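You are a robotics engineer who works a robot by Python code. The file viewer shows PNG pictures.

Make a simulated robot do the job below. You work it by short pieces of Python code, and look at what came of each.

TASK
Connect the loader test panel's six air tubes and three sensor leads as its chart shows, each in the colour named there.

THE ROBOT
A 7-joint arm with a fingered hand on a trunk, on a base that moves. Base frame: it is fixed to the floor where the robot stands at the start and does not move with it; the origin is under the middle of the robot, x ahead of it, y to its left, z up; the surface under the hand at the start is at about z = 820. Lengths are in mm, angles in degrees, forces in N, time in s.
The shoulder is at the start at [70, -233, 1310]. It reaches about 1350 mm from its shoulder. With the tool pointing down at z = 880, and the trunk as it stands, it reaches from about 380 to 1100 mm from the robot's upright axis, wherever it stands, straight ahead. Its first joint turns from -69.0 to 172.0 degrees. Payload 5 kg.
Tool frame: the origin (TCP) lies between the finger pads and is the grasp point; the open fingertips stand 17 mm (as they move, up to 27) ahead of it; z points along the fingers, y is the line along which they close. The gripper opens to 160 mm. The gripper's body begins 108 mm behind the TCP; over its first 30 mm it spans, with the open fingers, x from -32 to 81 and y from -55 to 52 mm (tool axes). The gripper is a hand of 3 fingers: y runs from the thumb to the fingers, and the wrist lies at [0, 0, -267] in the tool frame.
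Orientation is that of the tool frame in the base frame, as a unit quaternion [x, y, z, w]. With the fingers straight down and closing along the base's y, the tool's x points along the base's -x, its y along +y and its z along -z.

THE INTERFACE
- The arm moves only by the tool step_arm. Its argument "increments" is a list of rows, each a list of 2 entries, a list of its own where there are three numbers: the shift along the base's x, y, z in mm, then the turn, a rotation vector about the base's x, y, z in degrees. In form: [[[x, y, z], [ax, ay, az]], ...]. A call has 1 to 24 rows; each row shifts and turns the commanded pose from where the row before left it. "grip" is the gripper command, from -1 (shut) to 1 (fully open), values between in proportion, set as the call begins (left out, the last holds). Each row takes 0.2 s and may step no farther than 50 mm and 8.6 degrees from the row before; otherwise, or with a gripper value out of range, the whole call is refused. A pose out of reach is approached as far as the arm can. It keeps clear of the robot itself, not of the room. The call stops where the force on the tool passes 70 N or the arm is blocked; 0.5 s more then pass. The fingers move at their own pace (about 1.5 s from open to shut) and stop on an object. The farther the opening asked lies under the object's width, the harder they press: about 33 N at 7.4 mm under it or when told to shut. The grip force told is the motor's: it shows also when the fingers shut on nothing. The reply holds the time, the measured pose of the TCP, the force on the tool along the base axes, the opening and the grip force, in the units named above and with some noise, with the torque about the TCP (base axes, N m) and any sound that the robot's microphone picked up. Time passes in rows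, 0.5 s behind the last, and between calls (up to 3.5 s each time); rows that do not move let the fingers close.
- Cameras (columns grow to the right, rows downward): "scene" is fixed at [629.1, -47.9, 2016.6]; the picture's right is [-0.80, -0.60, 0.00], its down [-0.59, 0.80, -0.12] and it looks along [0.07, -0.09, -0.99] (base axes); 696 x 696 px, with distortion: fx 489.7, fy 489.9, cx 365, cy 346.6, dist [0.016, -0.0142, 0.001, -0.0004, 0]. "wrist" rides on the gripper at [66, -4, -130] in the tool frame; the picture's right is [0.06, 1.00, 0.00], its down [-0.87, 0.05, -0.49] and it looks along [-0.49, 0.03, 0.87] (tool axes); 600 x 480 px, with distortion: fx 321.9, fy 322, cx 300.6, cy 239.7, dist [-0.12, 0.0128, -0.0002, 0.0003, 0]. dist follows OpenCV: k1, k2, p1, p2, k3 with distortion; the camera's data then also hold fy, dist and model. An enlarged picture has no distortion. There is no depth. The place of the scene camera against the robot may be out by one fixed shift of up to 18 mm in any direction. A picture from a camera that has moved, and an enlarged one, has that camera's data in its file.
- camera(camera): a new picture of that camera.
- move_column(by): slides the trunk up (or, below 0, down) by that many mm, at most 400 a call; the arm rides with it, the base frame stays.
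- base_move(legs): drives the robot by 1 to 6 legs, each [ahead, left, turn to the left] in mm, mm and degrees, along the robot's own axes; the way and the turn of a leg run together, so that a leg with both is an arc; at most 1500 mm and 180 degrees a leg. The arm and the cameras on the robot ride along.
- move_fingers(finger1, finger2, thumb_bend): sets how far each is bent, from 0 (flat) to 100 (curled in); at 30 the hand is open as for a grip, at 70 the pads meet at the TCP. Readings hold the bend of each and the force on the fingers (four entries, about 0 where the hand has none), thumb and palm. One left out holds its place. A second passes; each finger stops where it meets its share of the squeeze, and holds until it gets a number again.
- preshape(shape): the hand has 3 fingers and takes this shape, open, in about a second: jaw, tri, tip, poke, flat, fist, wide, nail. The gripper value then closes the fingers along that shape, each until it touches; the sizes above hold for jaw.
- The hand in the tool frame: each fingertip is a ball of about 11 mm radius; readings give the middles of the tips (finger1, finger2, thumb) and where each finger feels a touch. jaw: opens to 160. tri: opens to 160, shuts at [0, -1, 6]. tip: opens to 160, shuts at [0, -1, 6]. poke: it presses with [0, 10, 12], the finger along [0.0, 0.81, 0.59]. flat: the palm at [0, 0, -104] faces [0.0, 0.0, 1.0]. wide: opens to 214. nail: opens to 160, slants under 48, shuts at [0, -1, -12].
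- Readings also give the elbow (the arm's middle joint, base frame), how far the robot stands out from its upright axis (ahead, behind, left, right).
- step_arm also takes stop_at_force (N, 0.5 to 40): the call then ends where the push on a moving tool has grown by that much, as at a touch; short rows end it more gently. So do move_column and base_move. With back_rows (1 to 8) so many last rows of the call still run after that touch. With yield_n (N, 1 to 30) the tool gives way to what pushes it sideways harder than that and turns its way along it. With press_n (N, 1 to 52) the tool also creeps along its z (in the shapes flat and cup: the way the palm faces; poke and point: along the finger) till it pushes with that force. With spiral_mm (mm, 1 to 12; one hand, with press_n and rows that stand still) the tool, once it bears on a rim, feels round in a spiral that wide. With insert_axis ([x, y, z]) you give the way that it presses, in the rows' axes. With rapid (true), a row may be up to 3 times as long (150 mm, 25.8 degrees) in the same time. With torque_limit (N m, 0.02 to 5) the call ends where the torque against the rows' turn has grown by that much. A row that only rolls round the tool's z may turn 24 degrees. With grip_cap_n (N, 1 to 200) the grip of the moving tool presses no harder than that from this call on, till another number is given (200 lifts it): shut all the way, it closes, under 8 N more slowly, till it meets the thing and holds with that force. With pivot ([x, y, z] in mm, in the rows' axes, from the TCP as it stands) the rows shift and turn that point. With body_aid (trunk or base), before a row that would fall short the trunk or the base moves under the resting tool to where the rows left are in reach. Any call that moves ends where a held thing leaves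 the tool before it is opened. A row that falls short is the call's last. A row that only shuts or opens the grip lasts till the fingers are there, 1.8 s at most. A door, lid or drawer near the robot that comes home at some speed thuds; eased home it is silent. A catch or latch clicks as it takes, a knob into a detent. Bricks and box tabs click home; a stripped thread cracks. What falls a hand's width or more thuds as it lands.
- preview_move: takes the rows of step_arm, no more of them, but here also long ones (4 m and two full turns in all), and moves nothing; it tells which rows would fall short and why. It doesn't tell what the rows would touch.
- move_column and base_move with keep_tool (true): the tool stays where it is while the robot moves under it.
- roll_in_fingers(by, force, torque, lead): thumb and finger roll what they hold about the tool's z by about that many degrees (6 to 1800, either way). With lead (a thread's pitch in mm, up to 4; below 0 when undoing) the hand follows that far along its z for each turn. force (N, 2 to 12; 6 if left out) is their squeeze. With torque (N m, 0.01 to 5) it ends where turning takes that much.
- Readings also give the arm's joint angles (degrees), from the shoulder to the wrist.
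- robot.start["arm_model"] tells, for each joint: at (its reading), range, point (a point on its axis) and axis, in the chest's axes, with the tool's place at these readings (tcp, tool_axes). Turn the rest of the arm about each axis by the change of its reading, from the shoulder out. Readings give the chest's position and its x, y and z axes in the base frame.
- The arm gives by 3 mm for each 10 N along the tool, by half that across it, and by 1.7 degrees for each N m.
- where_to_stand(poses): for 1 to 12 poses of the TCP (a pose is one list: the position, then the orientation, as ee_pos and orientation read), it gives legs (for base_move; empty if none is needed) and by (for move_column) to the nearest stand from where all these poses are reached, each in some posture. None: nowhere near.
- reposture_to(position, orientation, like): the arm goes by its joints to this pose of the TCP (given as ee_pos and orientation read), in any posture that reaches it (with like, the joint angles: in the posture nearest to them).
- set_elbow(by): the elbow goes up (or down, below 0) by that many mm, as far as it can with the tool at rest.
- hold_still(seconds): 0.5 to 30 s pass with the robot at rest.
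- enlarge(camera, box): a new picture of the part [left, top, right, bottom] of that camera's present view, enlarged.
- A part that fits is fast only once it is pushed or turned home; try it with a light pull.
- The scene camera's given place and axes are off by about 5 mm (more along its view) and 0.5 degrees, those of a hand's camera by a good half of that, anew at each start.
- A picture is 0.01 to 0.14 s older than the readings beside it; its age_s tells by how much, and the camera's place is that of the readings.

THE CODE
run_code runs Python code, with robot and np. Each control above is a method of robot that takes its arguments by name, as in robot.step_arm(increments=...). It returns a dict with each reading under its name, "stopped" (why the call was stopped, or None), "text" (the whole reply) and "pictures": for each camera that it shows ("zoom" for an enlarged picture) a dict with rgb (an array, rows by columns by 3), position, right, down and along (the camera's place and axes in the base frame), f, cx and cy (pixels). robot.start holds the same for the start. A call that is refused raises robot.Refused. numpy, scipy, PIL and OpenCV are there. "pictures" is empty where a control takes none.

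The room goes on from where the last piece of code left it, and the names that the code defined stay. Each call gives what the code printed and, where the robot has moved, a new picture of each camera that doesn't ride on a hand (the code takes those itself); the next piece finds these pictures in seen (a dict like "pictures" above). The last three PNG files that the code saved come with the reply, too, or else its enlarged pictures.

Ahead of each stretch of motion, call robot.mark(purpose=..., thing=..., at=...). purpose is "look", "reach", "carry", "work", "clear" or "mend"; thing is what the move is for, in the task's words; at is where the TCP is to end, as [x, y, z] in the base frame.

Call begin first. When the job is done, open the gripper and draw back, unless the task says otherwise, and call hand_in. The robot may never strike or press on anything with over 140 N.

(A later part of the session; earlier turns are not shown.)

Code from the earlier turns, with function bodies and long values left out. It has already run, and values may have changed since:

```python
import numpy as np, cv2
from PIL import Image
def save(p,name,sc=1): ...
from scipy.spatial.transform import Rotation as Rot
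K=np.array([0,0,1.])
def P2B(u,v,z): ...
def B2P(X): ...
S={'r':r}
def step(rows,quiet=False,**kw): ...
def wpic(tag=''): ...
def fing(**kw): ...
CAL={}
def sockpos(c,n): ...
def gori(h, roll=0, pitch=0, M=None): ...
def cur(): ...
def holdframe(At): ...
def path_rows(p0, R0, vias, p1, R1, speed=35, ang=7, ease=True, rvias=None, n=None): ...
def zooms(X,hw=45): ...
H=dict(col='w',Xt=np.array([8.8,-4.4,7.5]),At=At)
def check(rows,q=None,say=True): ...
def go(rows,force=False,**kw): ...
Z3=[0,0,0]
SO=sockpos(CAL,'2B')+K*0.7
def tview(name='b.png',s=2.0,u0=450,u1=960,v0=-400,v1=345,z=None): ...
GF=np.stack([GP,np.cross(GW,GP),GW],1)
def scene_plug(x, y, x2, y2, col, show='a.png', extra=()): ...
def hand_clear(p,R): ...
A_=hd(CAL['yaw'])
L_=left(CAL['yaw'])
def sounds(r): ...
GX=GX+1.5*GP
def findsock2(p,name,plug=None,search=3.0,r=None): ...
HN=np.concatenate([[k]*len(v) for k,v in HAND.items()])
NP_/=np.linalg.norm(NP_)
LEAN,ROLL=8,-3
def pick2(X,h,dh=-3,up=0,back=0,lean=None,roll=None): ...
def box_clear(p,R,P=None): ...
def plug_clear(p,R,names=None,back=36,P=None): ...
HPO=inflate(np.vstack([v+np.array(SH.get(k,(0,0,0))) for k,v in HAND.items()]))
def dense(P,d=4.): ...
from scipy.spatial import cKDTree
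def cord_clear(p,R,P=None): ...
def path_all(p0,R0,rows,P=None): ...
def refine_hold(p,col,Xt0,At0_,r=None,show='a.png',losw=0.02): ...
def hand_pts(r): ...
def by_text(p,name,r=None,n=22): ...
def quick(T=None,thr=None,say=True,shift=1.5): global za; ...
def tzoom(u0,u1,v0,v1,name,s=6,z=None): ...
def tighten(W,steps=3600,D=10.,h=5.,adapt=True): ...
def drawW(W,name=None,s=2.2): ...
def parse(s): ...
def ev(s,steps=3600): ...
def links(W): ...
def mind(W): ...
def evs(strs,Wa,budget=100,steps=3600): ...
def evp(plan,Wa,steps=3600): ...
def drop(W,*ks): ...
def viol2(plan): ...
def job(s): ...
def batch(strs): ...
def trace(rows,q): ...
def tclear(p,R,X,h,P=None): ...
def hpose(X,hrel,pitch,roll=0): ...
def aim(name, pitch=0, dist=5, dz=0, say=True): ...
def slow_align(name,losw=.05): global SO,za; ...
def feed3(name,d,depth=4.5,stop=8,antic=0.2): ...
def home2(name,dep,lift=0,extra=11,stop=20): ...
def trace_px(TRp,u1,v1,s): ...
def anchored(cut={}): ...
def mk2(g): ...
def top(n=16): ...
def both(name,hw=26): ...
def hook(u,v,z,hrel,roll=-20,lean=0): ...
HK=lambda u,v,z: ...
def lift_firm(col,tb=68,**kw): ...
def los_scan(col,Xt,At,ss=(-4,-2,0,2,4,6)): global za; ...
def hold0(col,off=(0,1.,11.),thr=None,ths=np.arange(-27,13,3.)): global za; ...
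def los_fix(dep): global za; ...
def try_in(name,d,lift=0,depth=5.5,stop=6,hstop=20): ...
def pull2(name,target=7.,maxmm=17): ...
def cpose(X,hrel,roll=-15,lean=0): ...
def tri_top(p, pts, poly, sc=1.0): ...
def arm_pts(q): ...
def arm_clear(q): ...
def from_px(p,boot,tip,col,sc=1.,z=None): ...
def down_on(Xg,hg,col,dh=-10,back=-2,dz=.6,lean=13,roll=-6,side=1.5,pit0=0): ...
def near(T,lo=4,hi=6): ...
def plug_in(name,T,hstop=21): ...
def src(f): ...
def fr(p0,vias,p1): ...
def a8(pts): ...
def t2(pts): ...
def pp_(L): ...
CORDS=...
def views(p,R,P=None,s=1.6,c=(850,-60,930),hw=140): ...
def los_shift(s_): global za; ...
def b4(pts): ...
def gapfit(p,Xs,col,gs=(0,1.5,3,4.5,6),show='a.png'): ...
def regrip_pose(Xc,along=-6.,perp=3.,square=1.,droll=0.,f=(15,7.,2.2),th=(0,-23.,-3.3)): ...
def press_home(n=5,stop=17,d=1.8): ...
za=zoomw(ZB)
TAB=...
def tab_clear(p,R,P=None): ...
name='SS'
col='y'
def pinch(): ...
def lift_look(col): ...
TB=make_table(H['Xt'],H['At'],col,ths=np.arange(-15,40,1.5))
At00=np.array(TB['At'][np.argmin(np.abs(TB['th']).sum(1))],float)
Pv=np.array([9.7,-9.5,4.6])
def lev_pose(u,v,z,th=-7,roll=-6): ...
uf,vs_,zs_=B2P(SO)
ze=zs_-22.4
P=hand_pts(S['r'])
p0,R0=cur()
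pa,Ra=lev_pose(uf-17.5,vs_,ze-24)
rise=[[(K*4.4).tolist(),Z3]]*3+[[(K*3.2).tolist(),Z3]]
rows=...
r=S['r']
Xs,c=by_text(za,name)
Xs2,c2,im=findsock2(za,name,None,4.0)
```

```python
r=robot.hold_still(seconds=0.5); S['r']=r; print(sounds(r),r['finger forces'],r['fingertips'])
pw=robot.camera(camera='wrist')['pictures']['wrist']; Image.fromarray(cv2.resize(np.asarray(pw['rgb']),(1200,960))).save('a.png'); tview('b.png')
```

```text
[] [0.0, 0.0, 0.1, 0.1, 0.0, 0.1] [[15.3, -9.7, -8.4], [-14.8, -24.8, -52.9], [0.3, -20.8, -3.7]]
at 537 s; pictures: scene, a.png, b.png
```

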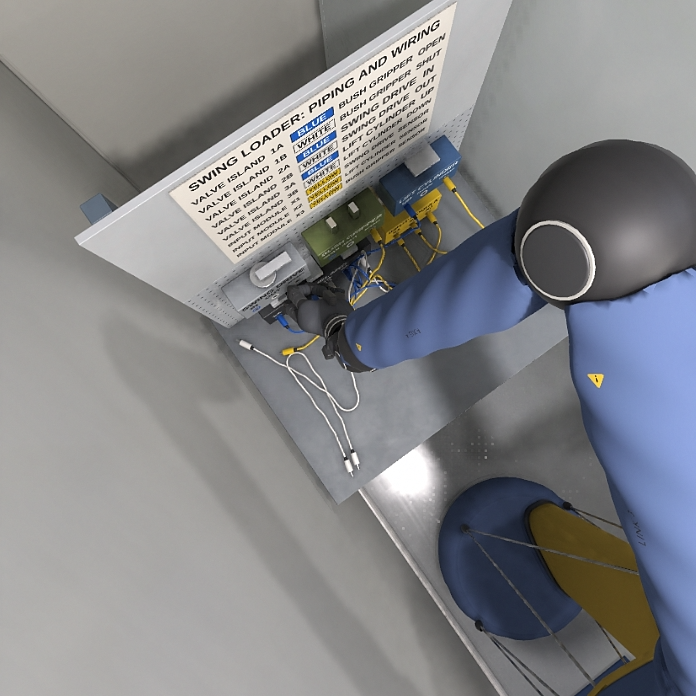

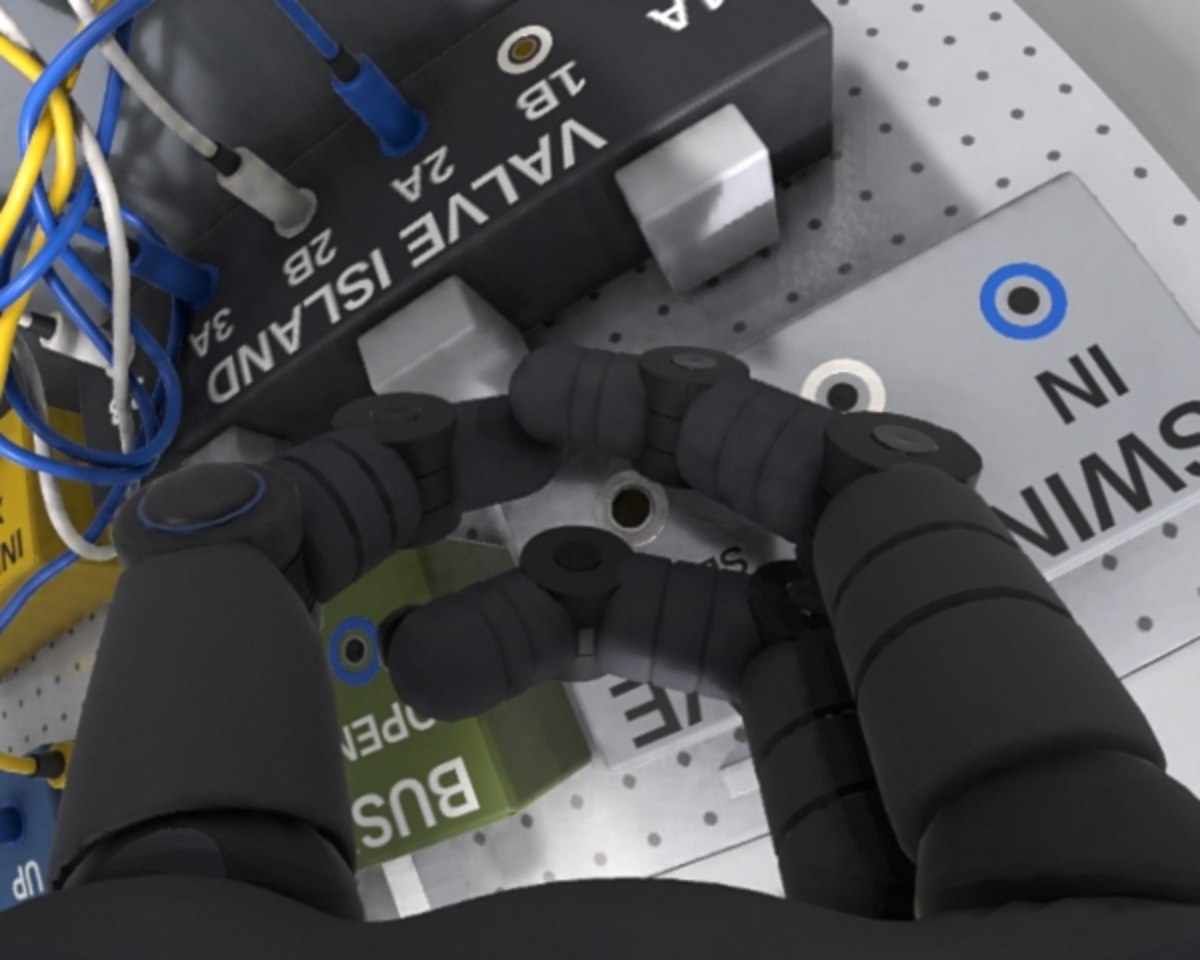

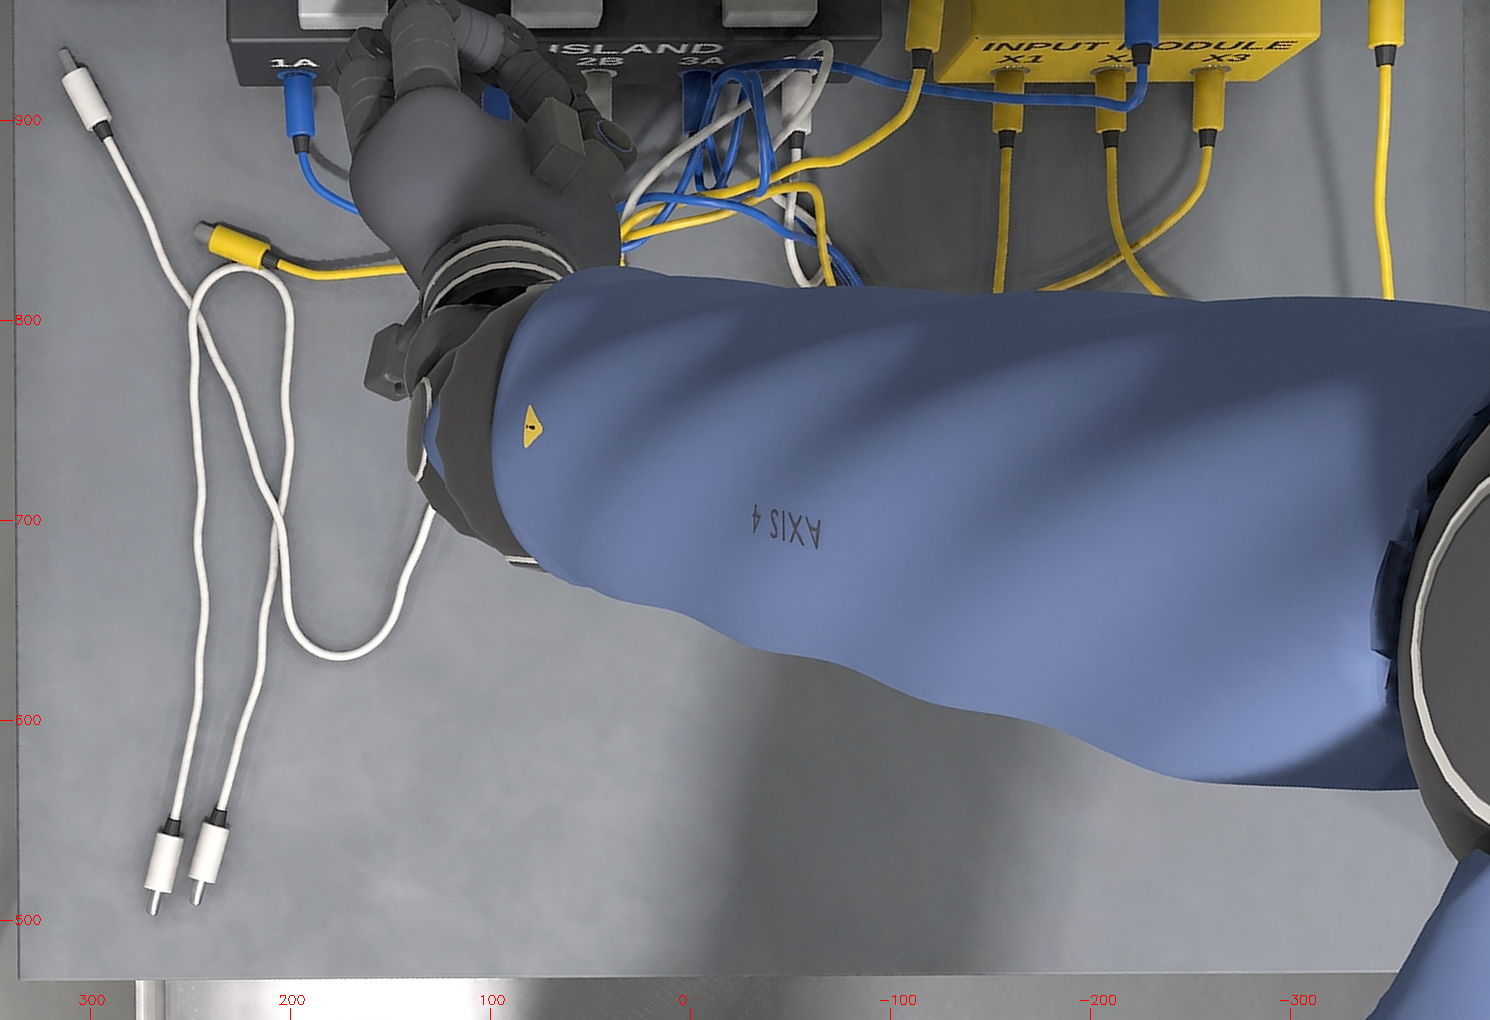

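```python
Xa,ha=scene_plug(277,264,198,229,'y',show='a.png')
CORDS['B2']=pp_([(876,195,873),(858,187,874),(845,165,876),(836,130,880),(830,90,885),(826,45,893),(850,10,905),(890,-22,920),(895,-30,935),(865,-35,910),(835,-55,860),(790,-90,835)])
CORDS['Y2']=pp_([(826,42,901),(840,20,912),(850,-50,920),(815,-62,905),(785,-70,875),(762,-105,855),(790,-145,865),(876,-148,873)])
TAB['W2']=dense([P2B(u,v,822.3) for u,v in t2([(178,815),(198,680),(200,560),(192,400),(195,300),(213,275),(243,266),(275,282),(289,330),(289,450),(275,560),(260,660),(222,808)])],1.)
for dh,lean,rl in ((-9,13,-6),(-15,13,-6),(-9,6,-5),(-9,13,-7)):
    pg,Rg=pick2(Xa,ha,dh=dh,up=.6,back=1.5,lean=lean,roll=rl); print(dh,lean,rl,lows(pg,Rg),box_clear(pg,Rg),plug_clear(pg,Rg),cord_clear(pg,Rg),tab_clear(pg,Rg)['W2'],B2P(pg+Rg.apply([0,0,-267])).round())
pg,Rg=pick2(Xa,ha,dh=-9,up=.6,back=1.5,lean=13,roll=-6); Image.fromarray(views(pg,Rg,HPO,c=(820,170,900))).save('b.png'); save(zooms(Xa,30),'c.png')
```

```text
plug [836.27 226.04 826.63] heading rel 68.9
-9 13 -6 (np.float64(3.3), np.float64(-2.4)) (20.7, 'thm') {'2A': (16.8, 'thp'), '1A': (7.3, 'f2d')} {'GS': (14, 'palm'), 'B2': (2, 'f2tip'), 'Y2': (15, 'palm'), '2B': (14, 'cam'), 'B1': (4, 'palm')} (np.float64(4.5), 'f1tip', [825.0, 230.0]) [ 788.   27. 1015.]
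-15 13 -6 (np.float64(3.3), np.float64(-2.4)) (29.4, 'thm') {'2A': (21.2, 'thp'), '1A': (10.1, 'f2d')} {'GS': (24, 'palm'), 'B2': (2, 'f2tip'), '2B': (20, 'cam'), 'B1': (8, 'palm')} (np.float64(3.2), 'f1tip', [821.0, 240.0]) [ 767.   33. 1015.]
-9 6 -5 (np.float64(4.3), np.float64(0.0)) (18.3, 'thm') {'2A': (19.7, 'thp'), '1A': (4.1, 'f2tip')} {'B2': (1, 'f2tip'), 'B1': (14, 'palm')} (np.float64(4.9), 'f1tip', [821.0, 240.0]) [ 804.   46. 1037.]
-9 13 -7 (np.float64(3.0), np.float64(-1.6)) (21.4, 'thm') {'2A': (17.4, 'thp'), '1A': (8.2, 'f2d')} {'GS': (16, 'palm'), 'B2': (1, 'f2tip'), 'Y2': (16, 'palm'), '2B': (15, 'cam'), 'B1': (5, 'palm')} (np.float64(4.3), 'f1tip', [825.0, 230.0]) [ 784.   29. 1016.]
at 537 s; pictures: a.png, b.png, c.png
```

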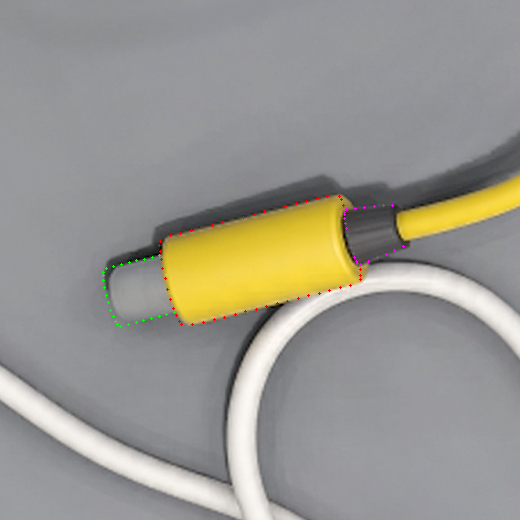

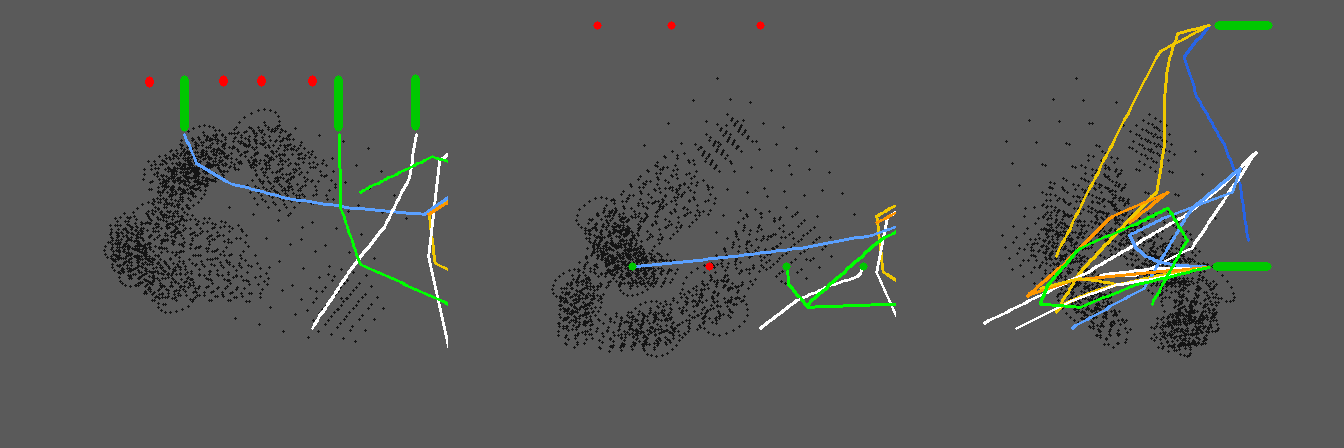

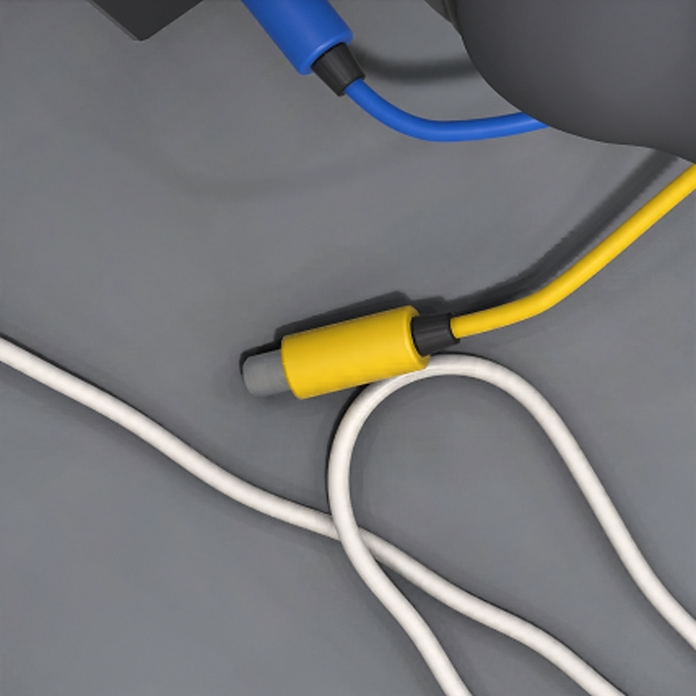

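```python
tview('b.png')
```

```text
at 537 s; pictures: b.png
```

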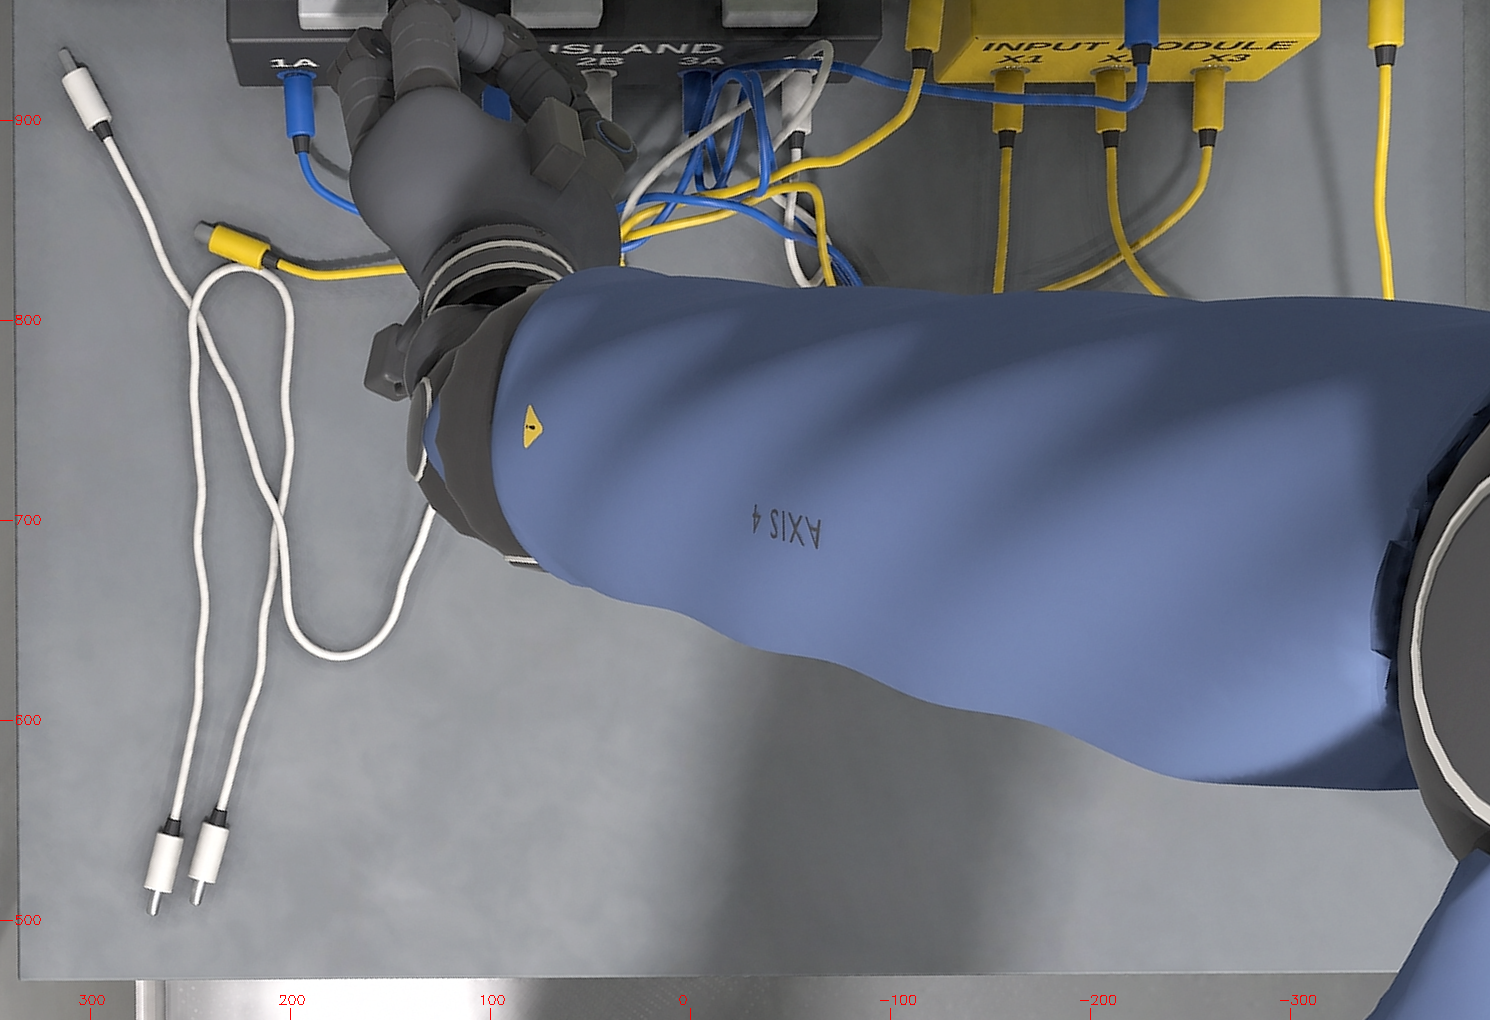

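```python
print('GF',GF if not hasattr(GF,'as_matrix') else GF.as_matrix().round(3),'GX',GX,ROLL,LEAN)
print({k:(np.round(v,2) if isinstance(v,np.ndarray) else v) for k,v in H.items() if k in('Xt','At','col')})
print(S['r']['text'])
```

```text
GF [[-0.8   0.45 -0.4 ]
 [ 0.24  0.85  0.47]
 [ 0.56  0.28 -0.78]] GX [7.7  0.14 9.79] -3 8
{'col': 'y', 'Xt': array([ 10.3 , -11.07,   6.02]), 'At': array([-0.67,  0.34,  0.66])}
clock: 537.1
ee_pos: [889.8, -156.3, 1010.6]
orientation: [0.387, 0.834, 0.077, 0.386]
contact_force: [-0.4, -0.1, -0.4]
mean force: [-0.15, 0.22, -0.03]
moment: [0.02, -0.01, 0.01]
opening: 4.9
grip_force: 0.1
shape: fingers
bend: [80.0, 100.0, 62.0]
finger forces: [0.0, 0.0, 0.1, 0.1, 0.0, 0.1]
fingertips: [[15.3, -9.7, -8.4], [-14.8, -24.8, -52.9], [0.3, -20.8, -3.7]]
joint angles: [8.5, 113.8, -76.0, 111.1, -12.4, -42.2, 114.1]
elbow: [564.0, -234.2, 1687.0]
trunk travel left (down, up): [-883.0, 57.0]
robot x, y, heading: [-137.3, 61.5, 63.1]
stands out: [327.0, 280.0, 280.0, 1030.0]
chest position: [-128.7, 58.7, 1494.0]
chest axes: [[0.4544, 0.8908, -0.001], [-0.8907, 0.4544, 0.0069], [0.0066, -0.0022, 1.0]]
stops so far: 1
at 537 s; pictures: none, as the robot has not moved
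```

```python
for lean,roll in((13,-6),(0,-6),(-15,-6),(-30,-6),(-40,-10)):
    p,R=pick2(np.zeros(3),0,0,0,0,lean,roll); Q=p+R.apply(HPO); print('lean',lean)
    for k in dict.fromkeys(HN):
        q=Q[HN==k]; print('  ',k,q.min(0).round(),q.max(0).round())
tzoom(740,920,100,320,'b.png',s=5)
w=wpic()
```

```text
lean 13
   f1tip [-25.  10.  -4.] [ 6. 46. 38.]
   f1d [-32.  20.  11.] [ 2. 50. 44.]
   f1mid [-54.  20.  15.] [-5. 50. 72.]
   f1m [-63.  17.  40.] [-25.  52.  78.]
   f1p [-98.  -3.  45.] [-33.  45. 101.]
   f2tip [-40. -53.  34.] [ -9. -13.  55.]
   f2d [-35. -39.  28.] [-2. -8. 61.]
   f2mid [-34. -35.  32.] [-7. 20. 81.]
   f2m [-40.  -6.  51.] [-2. 29. 89.]
   f2p [-76. -18.  57.] [-10.  21. 118.]
   thtip [-34. -58.  -7.] [ 5. -9. 19.]
   thd [-41. -63. -10.] [ -6. -30.  25.]
   thmid [-66. -82.  -6.] [-11. -34.  38.]
   thm [-77. -90.   3.] [-32. -49.  48.]
   thp [-103.  -84.   11.] [-40. -50.  82.]
   palm [-152. -100.   37.] [-48.  34. 164.]
   cam [-168.  -30.   31.] [-121.   15.   83.]
   lug [-90. -61. 106.] [-56. -35. 141.]
lean 0
   f1tip [-18.  10.  -3.] [ 7. 46. 40.]
   f1d [-25.  20.  15.] [ 8. 50. 46.]
   f1mid [-39.  20.  19.] [ 1. 50. 79.]
   f1m [-48.  17.  50.] [-10.  52.  85.]
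   f1p [-76.  -3.  54.] [-18.  45. 118.]
   f2tip [-29. -53.  37.] [  2. -13.  60.]
   f2d [-25. -39.  32.] [ 8. -8. 63.]
   f2mid [-20. -35.  36.] [ 5. 20. 84.]
   f2m [-24.  -6.  55.] [14. 29. 91.]
   f2p [-50. -18.  60.] [  6.  21. 129.]
   thtip [-32. -58.  -5.] [ 6. -9. 23.]
   thd [-38. -63.  -4.] [ -4. -30.  29.]
   thmid [-59. -82.  -0.] [ -9. -34.  49.]
   thm [-70. -90.  16.] [-24. -49.  58.]
   thp [-86. -84.  23.] [-33. -50. 100.]
   palm [-131. -100.   60.] [-19.  34. 180.]
   cam [-152.  -30.   63.] [-104.   15.  113.]
   lug [-60. -61. 119.] [-27. -35. 155.]
lean -15
   f1tip [-11.  10.  -3.] [10. 46. 41.]
   f1d [-16.  20.  18.] [16. 50. 45.]
   f1mid [-21.  20.  20.] [10. 50. 84.]
   f1m [-29.  17.  57.] [ 8. 52. 88.]
   f1p [-47.  -3.  60.] [  0.  45. 130.]
   f2tip [-16. -53.  38.] [ 14. -13.  63.]
   f2d [-12. -39.  34.] [20. -8. 62.]
   f2mid [ -8. -35.  36.] [24. 20. 83.]
   f2m [-4. -6. 56.] [33. 29. 88.]
   f2p [-19. -18.  59.] [ 25.  21. 135.]
   thtip [-29. -58.  -5.] [ 8. -9. 28.]
   thd [-34. -63.   3.] [ -0. -30.  32.]
   thmid [-49. -82.   5.] [ -5. -34.  60.]
   thm [-58. -90.  30.] [-14. -49.  66.]
   thp [-62. -84.  33.] [-22. -50. 115.]
   palm [ -98. -100.   83.] [ 15.  34. 188.]
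   cam [-123.  -30.   96.] [-77.  15. 141.]
   lug [-21. -61. 126.] [  8. -35. 160.]
lean -30
   f1tip [-9. 10. -3.] [18. 46. 40.]
   f1d [-8. 20. 19.] [23. 50. 42.]
   f1mid [-5. 20. 19.] [22. 50. 84.]
   f1m [-10.  17.  60.] [26. 52. 86.]
   f1p [-15.  -3.  60.] [ 20.  45. 136.]
   f2tip [ -2. -53.  35.] [ 27. -13.  63.]
   f2d [  1. -39.  34.] [32. -8. 57.]
   f2mid [  5. -35.  33.] [43. 20. 78.]
   f2m [14. -6. 53.] [50. 29. 79.]
   f2p [ 13. -18.  53.] [ 44.  21. 133.]
   thtip [-24. -58.  -4.] [10. -9. 32.]
   thd [-28. -63.   9.] [  4. -30.  33.]
   thmid [-35. -82.   8.] [  1. -34.  68.]
   thm [-44. -90.  41.] [ -1. -49.  71.]
   thp [-37. -84.  41.] [ -5. -50. 124.]
   palm [ -58. -100.   99.] [ 48.  34. 184.]
   cam [-87. -30. 121.] [-46.  15. 159.]
   lug [ 19. -61. 125.] [ 43. -35. 155.]
lean -40
   f1tip [-9. 10. -4.] [22. 48. 37.]
   f1d [-4. 22. 14.] [27. 52. 40.]
   f1mid [-1. 22. 16.] [32. 55. 79.]
   f1m [ 1. 22. 54.] [37. 57. 83.]
   f1p [ 6.  4. 57.] [ 31.  49. 134.]
   f2tip [  9. -49.  33.] [ 35. -10.  63.]
   f2d [  9. -35.  30.] [41. -5. 56.]
   f2mid [ 14. -32.  31.] [53. 26. 71.]
   f2m [25. -0. 44.] [61. 34. 73.]
   f2p [ 29. -10.  47.] [ 59.  27. 127.]
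   thtip [-17. -57.  -3.] [12. -9. 37.]
   thd [-23. -61.  12.] [ 10. -29.  39.]
   thmid [-21. -80.  13.] [  7. -33.  75.]
   thm [-31. -87.  45.] [ 13. -47.  80.]
   thp [-23. -82.  48.] [ 18. -44. 129.]
   palm [-32. -90. 101.] [ 75.  41. 182.]
   cam [-62. -23. 131.] [-20.  20. 169.]
   lug [ 44. -50. 119.] [ 69. -26. 150.]
at 537 s; pictures: b.png
```

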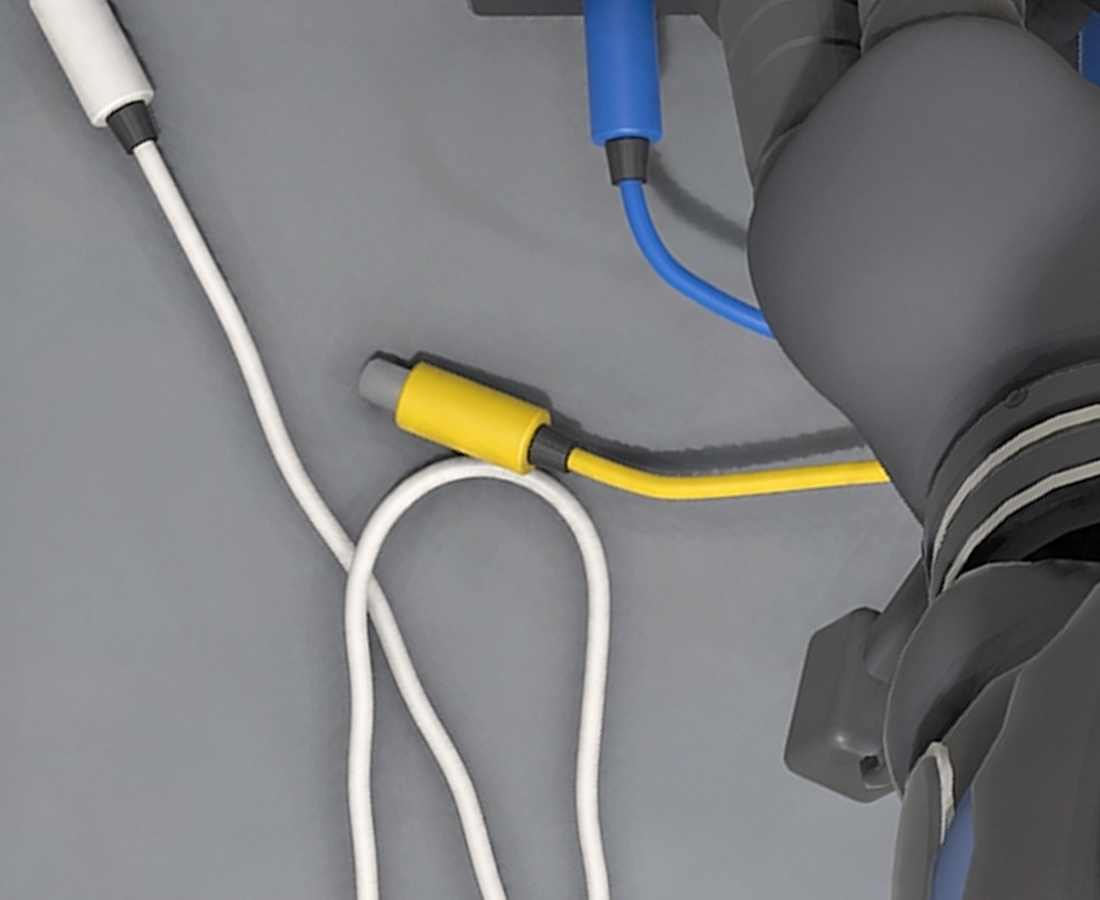

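```python
print({k:B2P(C)[[0,len(C)//2,-1]].round().tolist() for k,C in CORDS.items()}); print(list(TAB))
def dn(pts,z=None): 
    return dense(np.array([P2B(*p) if len(p)==3 else P2B(p[0],p[1],z) for p in pts]),3.)
C1A=dn([(876,195,873),(862,190,873),(850,170,875),(836,130,880),(826,45,893)])
CY2=dn([(828,205,826),(822,190,828),(825,143,845),(835,90,885),(848,45,915)])
Pth=HPO.copy()
for k,a in (('thtip',1),('thd',1),('thmid',.7),('thm',.4)): Pth[HN==k,1]-=22*a
def hk(u,v,z,hrel,roll,lean): return hook(u,v,z,hrel,roll=roll,lean=lean)
def dist(p,R,C,P): 
    d,i=cKDTree(p+R.apply(P)).query(C); j=d.argmin(); return round(float(d[j]),1),str(HN[i[j]])
res=[]
for hrel in (-45,-30,-15,0,15):
  for roll in (-15,-25,-35):
    for lean in (-20,-10,0,10):
        p,R=hk(852,219,1,hrel,roll,lean); Q=B2P(p+R.apply(Pth)); th=np.array([n.startswith('th') for n in HN])
        p2,R2=hk(775,303,1,hrel,roll,lean)
        res.append((dist(p,R,C1A,Pth),hrel,roll,lean,plug_clear(p,R,['1A'],P=Pth),box_clear(p,R,Pth),dist(p,R,CY2[5:],Pth),round(Q[th,2].min()-819.6),round(362-B2P(p2+R2.apply(Pth))[:,1].max())))
for r in sorted(res,key=lambda r:-r[0][0])[:22]: print(r)
```

```text
{'LS': [[876.0, -266.0, 1024.0], [817.0, -289.0, 954.0], [780.0, -325.0, 880.0]], 'UP': [[876.0, -164.0, 1024.0], [879.0, -85.0, 961.0], [900.0, -8.0, 890.0]], 'GS': [[876.0, -76.0, 1024.0], [781.0, 3.0, 847.0], [876.0, -244.0, 873.0]], 'W3': [[876.0, -46.0, 873.0], [898.0, -29.0, 938.0], [735.0, 28.0, 838.0]], 'B2': [[876.0, 195.0, 873.0], [858.0, 4.0, 908.0], [790.0, -90.0, 835.0]], 'Y2': [[826.0, 42.0, 901.0], [785.0, -70.0, 875.0], [876.0, -148.0, 873.0]], 'X2': [[876.0, -196.0, 873.0], [802.0, -223.0, 865.0], [770.0, -290.0, 860.0]], '2B': [[876.0, 50.0, 873.0], [810.0, 76.0, 859.0], [755.0, 115.0, 835.0]], 'B1':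 [[876.0, 98.0, 873.0], [786.0, -61.0, 874.0], [840.0, 85.0, 850.0]]}
['W2', 'W1']
((30.4, 'f2d'), -45, -15, 10, {}, (40.6, 'f1d'), (9.7, 'thtip'), -1, -53)
((30.0, 'f2d'), -45, -25, 10, {}, (36.7, 'f1d'), (9.9, 'thtip'), 9, -65)
((29.6, 'f2d'), -45, -35, 10, {}, (34.3, 'f1d'), (16.4, 'thtip'), 19, -77)
((25.1, 'f2d'), -30, -35, 10, {}, (40.4, 'f1d'), (7.6, 'thtip'), 19, -63)
((23.1, 'f2d'), -30, -25, 10, {}, (42.3, 'f1d'), (1.2, 'thtip'), 9, -46)
((22.2, 'f2d'), -45, -15, 0, {'1A': (22.7, 'f2m')}, (37.1, 'f1d'), (9.1, 'thtip'), 0, -43)
((21.6, 'f2d'), -45, -25, 0, {'1A': (24.7, 'f2m')}, (33.6, 'f1d'), (9.1, 'thtip'), 11, -56)
((21.6, 'f2d'), -45, -35, 0, {'1A': (24.7, 'f2d')}, (25.5, 'f2m'), (15.7, 'thtip'), 21, -68)
((20.6, 'f2d'), -30, -15, 10, {}, (44.6, 'f1d'), (2.4, 'thtip'), -1, -24)
((20.4, 'f2d'), -15, -35, 10, {'1A': (25.0, 'f2d')}, (46.7, 'f1d'), (2.0, 'thtip'), 19, -41)
((18.4, 'f2d'), -30, -35, 0, {'1A': (21.2, 'f2d')}, (32.2, 'f2m'), (7.8, 'thtip'), 21, -57)
((15.7, 'f2d'), -15, -25, 10, {}, (48.2, 'f1d'), (1.0, 'thtip'), 9, -20)
((15.6, 'f2d'), -15, -35, 0, {'1A': (17.4, 'f2d')}, (39.5, 'f2m'), (5.0, 'thtip'), 21, -39)
((14.8, 'f2d'), -30, -25, 0, {'1A': (23.0, 'f2d')}, (36.4, 'f2m'), (1.4, 'thtip'), 11, -35)
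((13.1, 'f2d'), -45, -35, -10, {'1A': (16.8, 'f2d')}, (17.3, 'f2m'), (14.0, 'thtip'), 22, -55)
((12.8, 'f2d'), -30, -15, 0, {'1A': (22.5, 'f2m')}, (41.0, 'f1d'), (1.7, 'thtip'), 0, -14)
((12.7, 'f2d'), -45, -15, -10, {'1A': (13.4, 'f2m')}, (32.8, 'f1d'), (7.8, 'thtip'), 1, -29)
((11.2, 'f2d'), -45, -25, -10, {'1A': (15.1, 'f2m')}, (24.3, 'f2m'), (7.3, 'thtip'), 12, -42)
((10.7, 'f2d'), -30, -35, -10, {'1A': (12.3, 'f2d')}, (22.1, 'f2m'), (6.9, 'thtip'), 22, -44)
((10.2, 'f2d'), -15, -15, 10, {}, (49.2, 'f1d'), (1.9, 'thtip'), -1, 4)
((10.2, 'f2d'), -15, -35, -10, {'1A': (8.6, 'f2d')}, (29.3, 'f2m'), (6.8, 'thtip'), 22, -32)
((9.4, 'f2d'), 0, -25, 10, {'1A': (18.7, 'f2d')}, (53.8, 'f1d'), (0.8, 'thtip'), 9, 9)
at 537 s; pictures: none, as the robot has not moved
```

```python
CORDS['B2']=np.vstack([C1A,CORDS['B2'][B2P(CORDS['B2'])[:,1]<45]]); CORDS['Y2a']=CY2
p0,R0=cur()
p1,R1=hk(803,222,24,0,-25,10)
via=[p0-A_*45+L_*12-K*12, p1+K*50+A_*5]
rows=path_rows(p0,R0,via,p1,R1,speed=40)
path_all(p0,R0,rows,Pth); check(rows)
pa,Ra=hk(803,222,1.5,0,-25,10); pb,Rb=hk(772,300,1.5,15,-25,10)
print(hand_clear(pb,Rb),dist(pa,Ra,CY2,Pth),dist(pa,Ra,C1A,Pth))
Q=B2P(pa+Ra.apply(Pth)); print(Q[Q[:,2]<826].min(0),Q[Q[:,2]<826].max(0),Q[Q[:,2]<835].min(0),Q[Q[:,2]<835].max(0))
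```

```text
0 [ 874.  120. 1008.] box (25.4, 'f1tip') wall 181 tab 169 {} {}
1 [845. 135. 995.] box (55.5, 'f1d') wall 165 tab 155 {} {}
2 [830. 161. 974.] box (73.1, 'f1d') wall 138 tab 134 {} {}
3 [818. 185. 949.] box (84.2, 'f1tip') wall 112 tab 109 {} {}
4 [809. 200. 917.] box (93.6, 'f1tip') wall 95 tab 77 {} {}
5 [805. 200. 881.] box (98.5, 'f1tip') wall 92 tab 40 {} {}
6 [804. 200. 866.] box (99, None) wall 91 tab 25 {} {}
sim: rows 7 margin 29 clear 85 ok True end [  9.  93. -62. 106. -44. -54. 110.] elbow [ 654.  -34. 1493.]
{'box': np.float64(122.0), 'wall': np.float64(31.8), 'tab': np.float64(2.7)} (19.4, 'thtip') (50.7, 'f2d')
[793.33 215.6  821.1 ] [808.14 230.43 825.92] [773.4  138.56 821.1 ] [812.17 252.91 834.99]
at 537 s; pictures: none, as the robot has not moved
```

```python
robot.mark(purpose='mend',thing='white tube loop lying against the fallen yellow plug',at=pa.round().tolist())
go(rows); fing(finger1=65,thumb_bend=50)
w=robot.camera(camera='wrist')['pictures']['wrist']; save(w,'a.png',2)
tview('b.png')
```

```text
sim: rows 7 margin 29 clear 85 ok True end [  9.  93. -62. 106. -44. -54. 110.] elbow [ 654.  -34. 1493.]
t 539.0 P [804.15 197.77 864.6 ] F(uvz) [-0.19  0.26  0.7 ] M [0.01, -0.04, -0.01] open 4.9 gf 0.1 J [9.0, 93.3, -62.4, 106.4, -44.0, -54.0, 109.3] stop: None
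t 540.0 bend [65.0, 100.0, 43.0] tips [[15.1, 19.9, 7.4], [-14.8, -24.8, -52.9], [0.0, -41.0, 0.1]] ff [0.0, 0.0, 0.1, 0.1, 0.1, 0.1] gf 0.0 F(uvz) [-0.66  0.42 -0.1 ] stop None
at 540 s; pictures: scene, a.png, b.png
```

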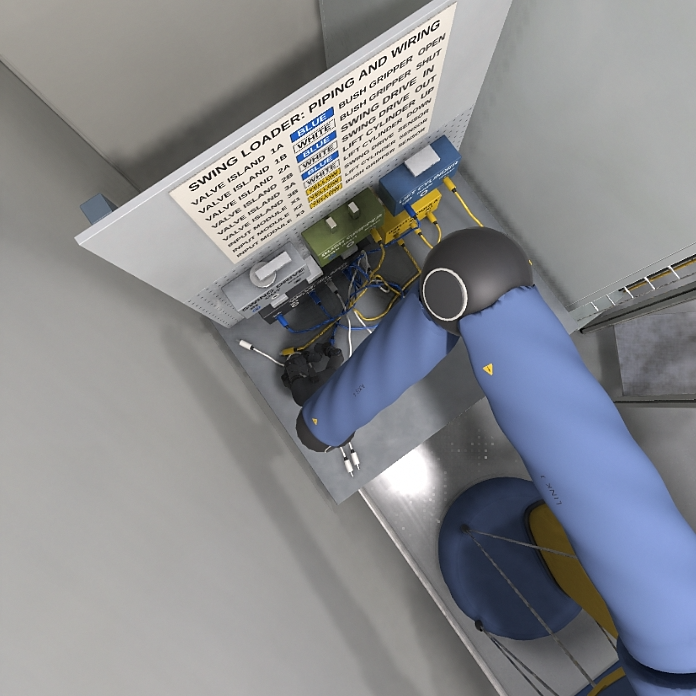

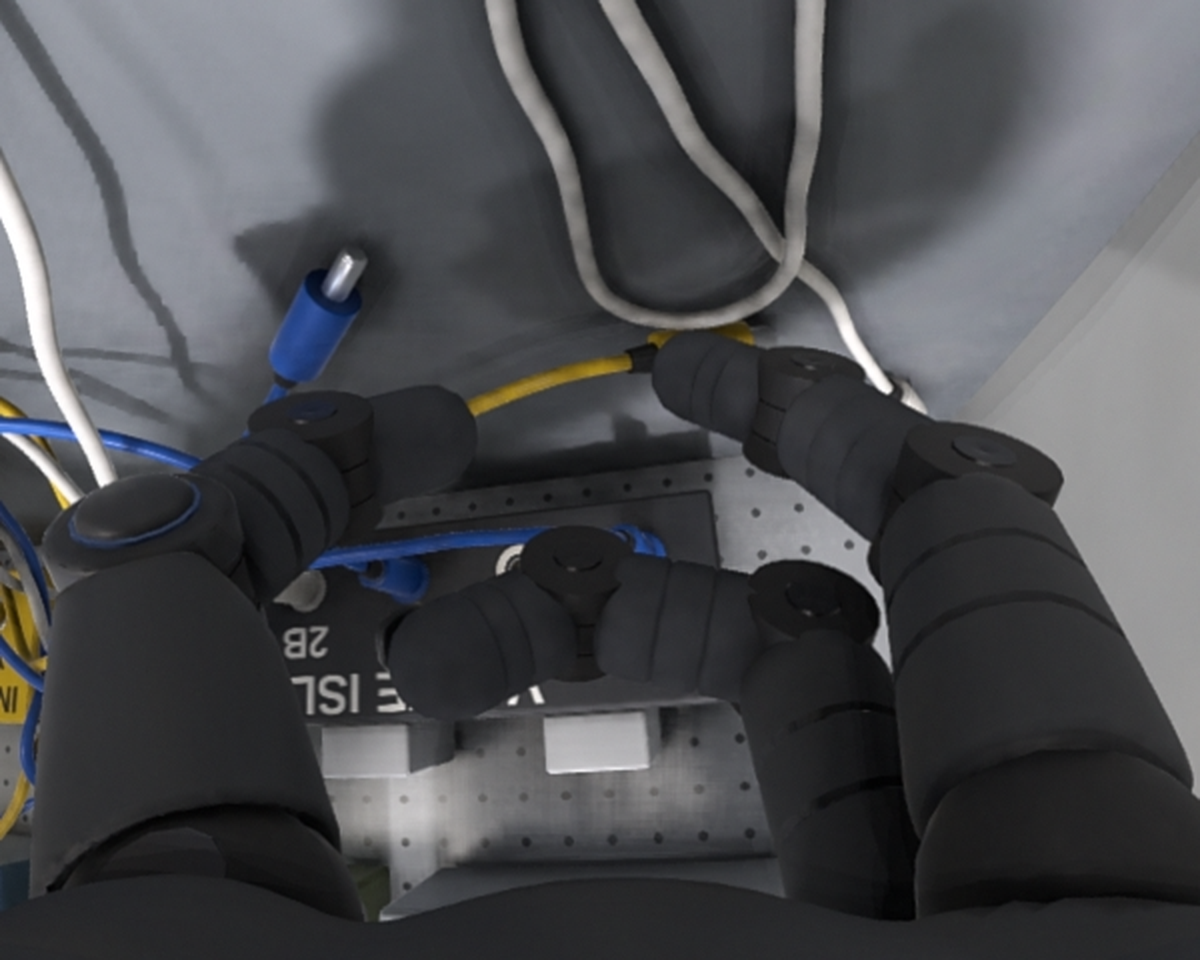

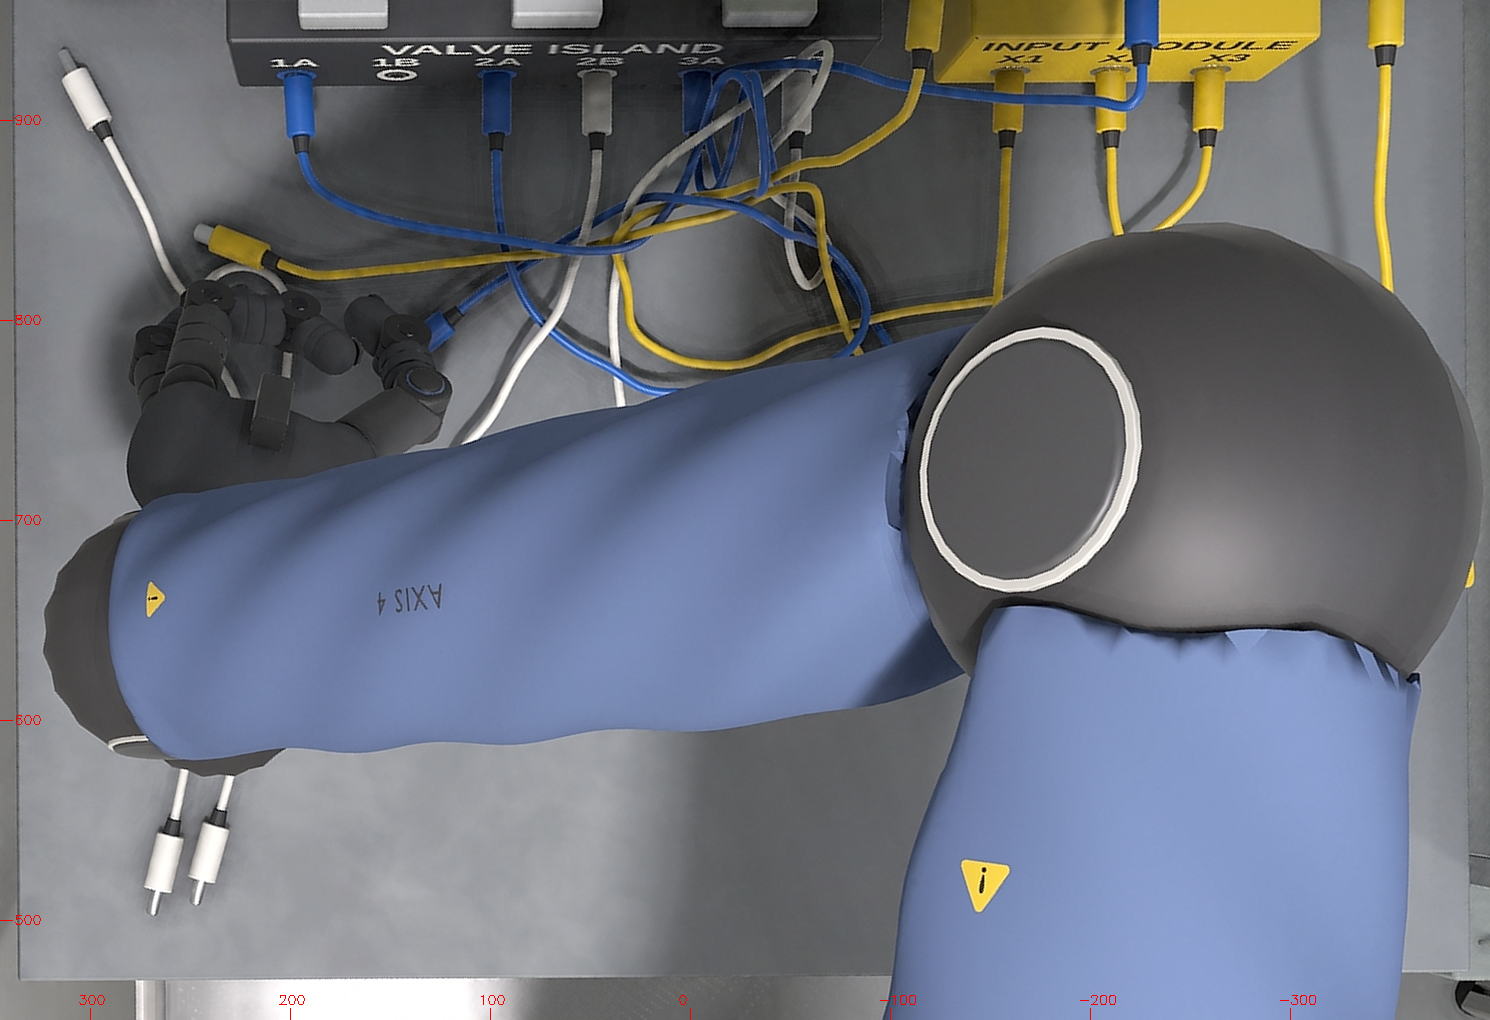

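```python
p0,R0=cur()
pm,Rm=hk(792,255,1.5,6,-25,10)
rows=[[((pa-p0)*.6).tolist(),np.degrees((Ra*R0.inv()).as_rotvec()).tolist()],[((pa-p0)*.4).tolist(),Z3]]
r=go(rows); print(r['finger forces'],r.get('touch'))
if abs(r['contact_force'][2])<4:
    robot.mark(purpose='mend',thing='white tube loop lying against the fallen yellow plug',at=pb.round().tolist())
    rows=path_rows(pa,Ra,[pm],pb,Rb,speed=20); r=go(rows); print(r['finger forces'],r.get('touch'))
w=robot.camera(camera='wrist')['pictures']['wrist']; save(w,'a.png',2)
tview('b.png')
```

```text
sim: rows 2 margin 38 clear 85 ok True end [  9.  91. -63. 105. -43. -55. 108.] elbow [ 653.  -31. 1473.]
t 540.8 P [805.53 201.03 845.2 ] F(uvz) [0.01 0.32 0.4 ] M [0.03, 0.01, 0.0] open 48.5 gf 0.1 J [8.6, 91.5, -62.6, 104.5, -42.5, -54.3, 107.8] stop: None
[0.1, 0.0, 0.0, 0.0, 0.0, 0.1] None
sim: rows 6 margin 37 clear 66 ok True end [  8.  91. -62. 107. -27. -56.  84.] elbow [ 653.  -30. 1469.]
t 542.5 P [778.26 279.88 846.3 ] F(uvz) [1.43 0.45 2.  ] M [0.07, -0.06, -0.01] open 46.6 gf 1.3 J [8.3, 90.7, -61.9, 106.8, -27.2, -56.7, 84.9] stop: None
[2.6, 0.0, 0.0, 0.0, 0.0, 0.1] [[19.9, 17.0, 18.0], None, None]
at 543 s; pictures: scene, a.png, b.png
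```

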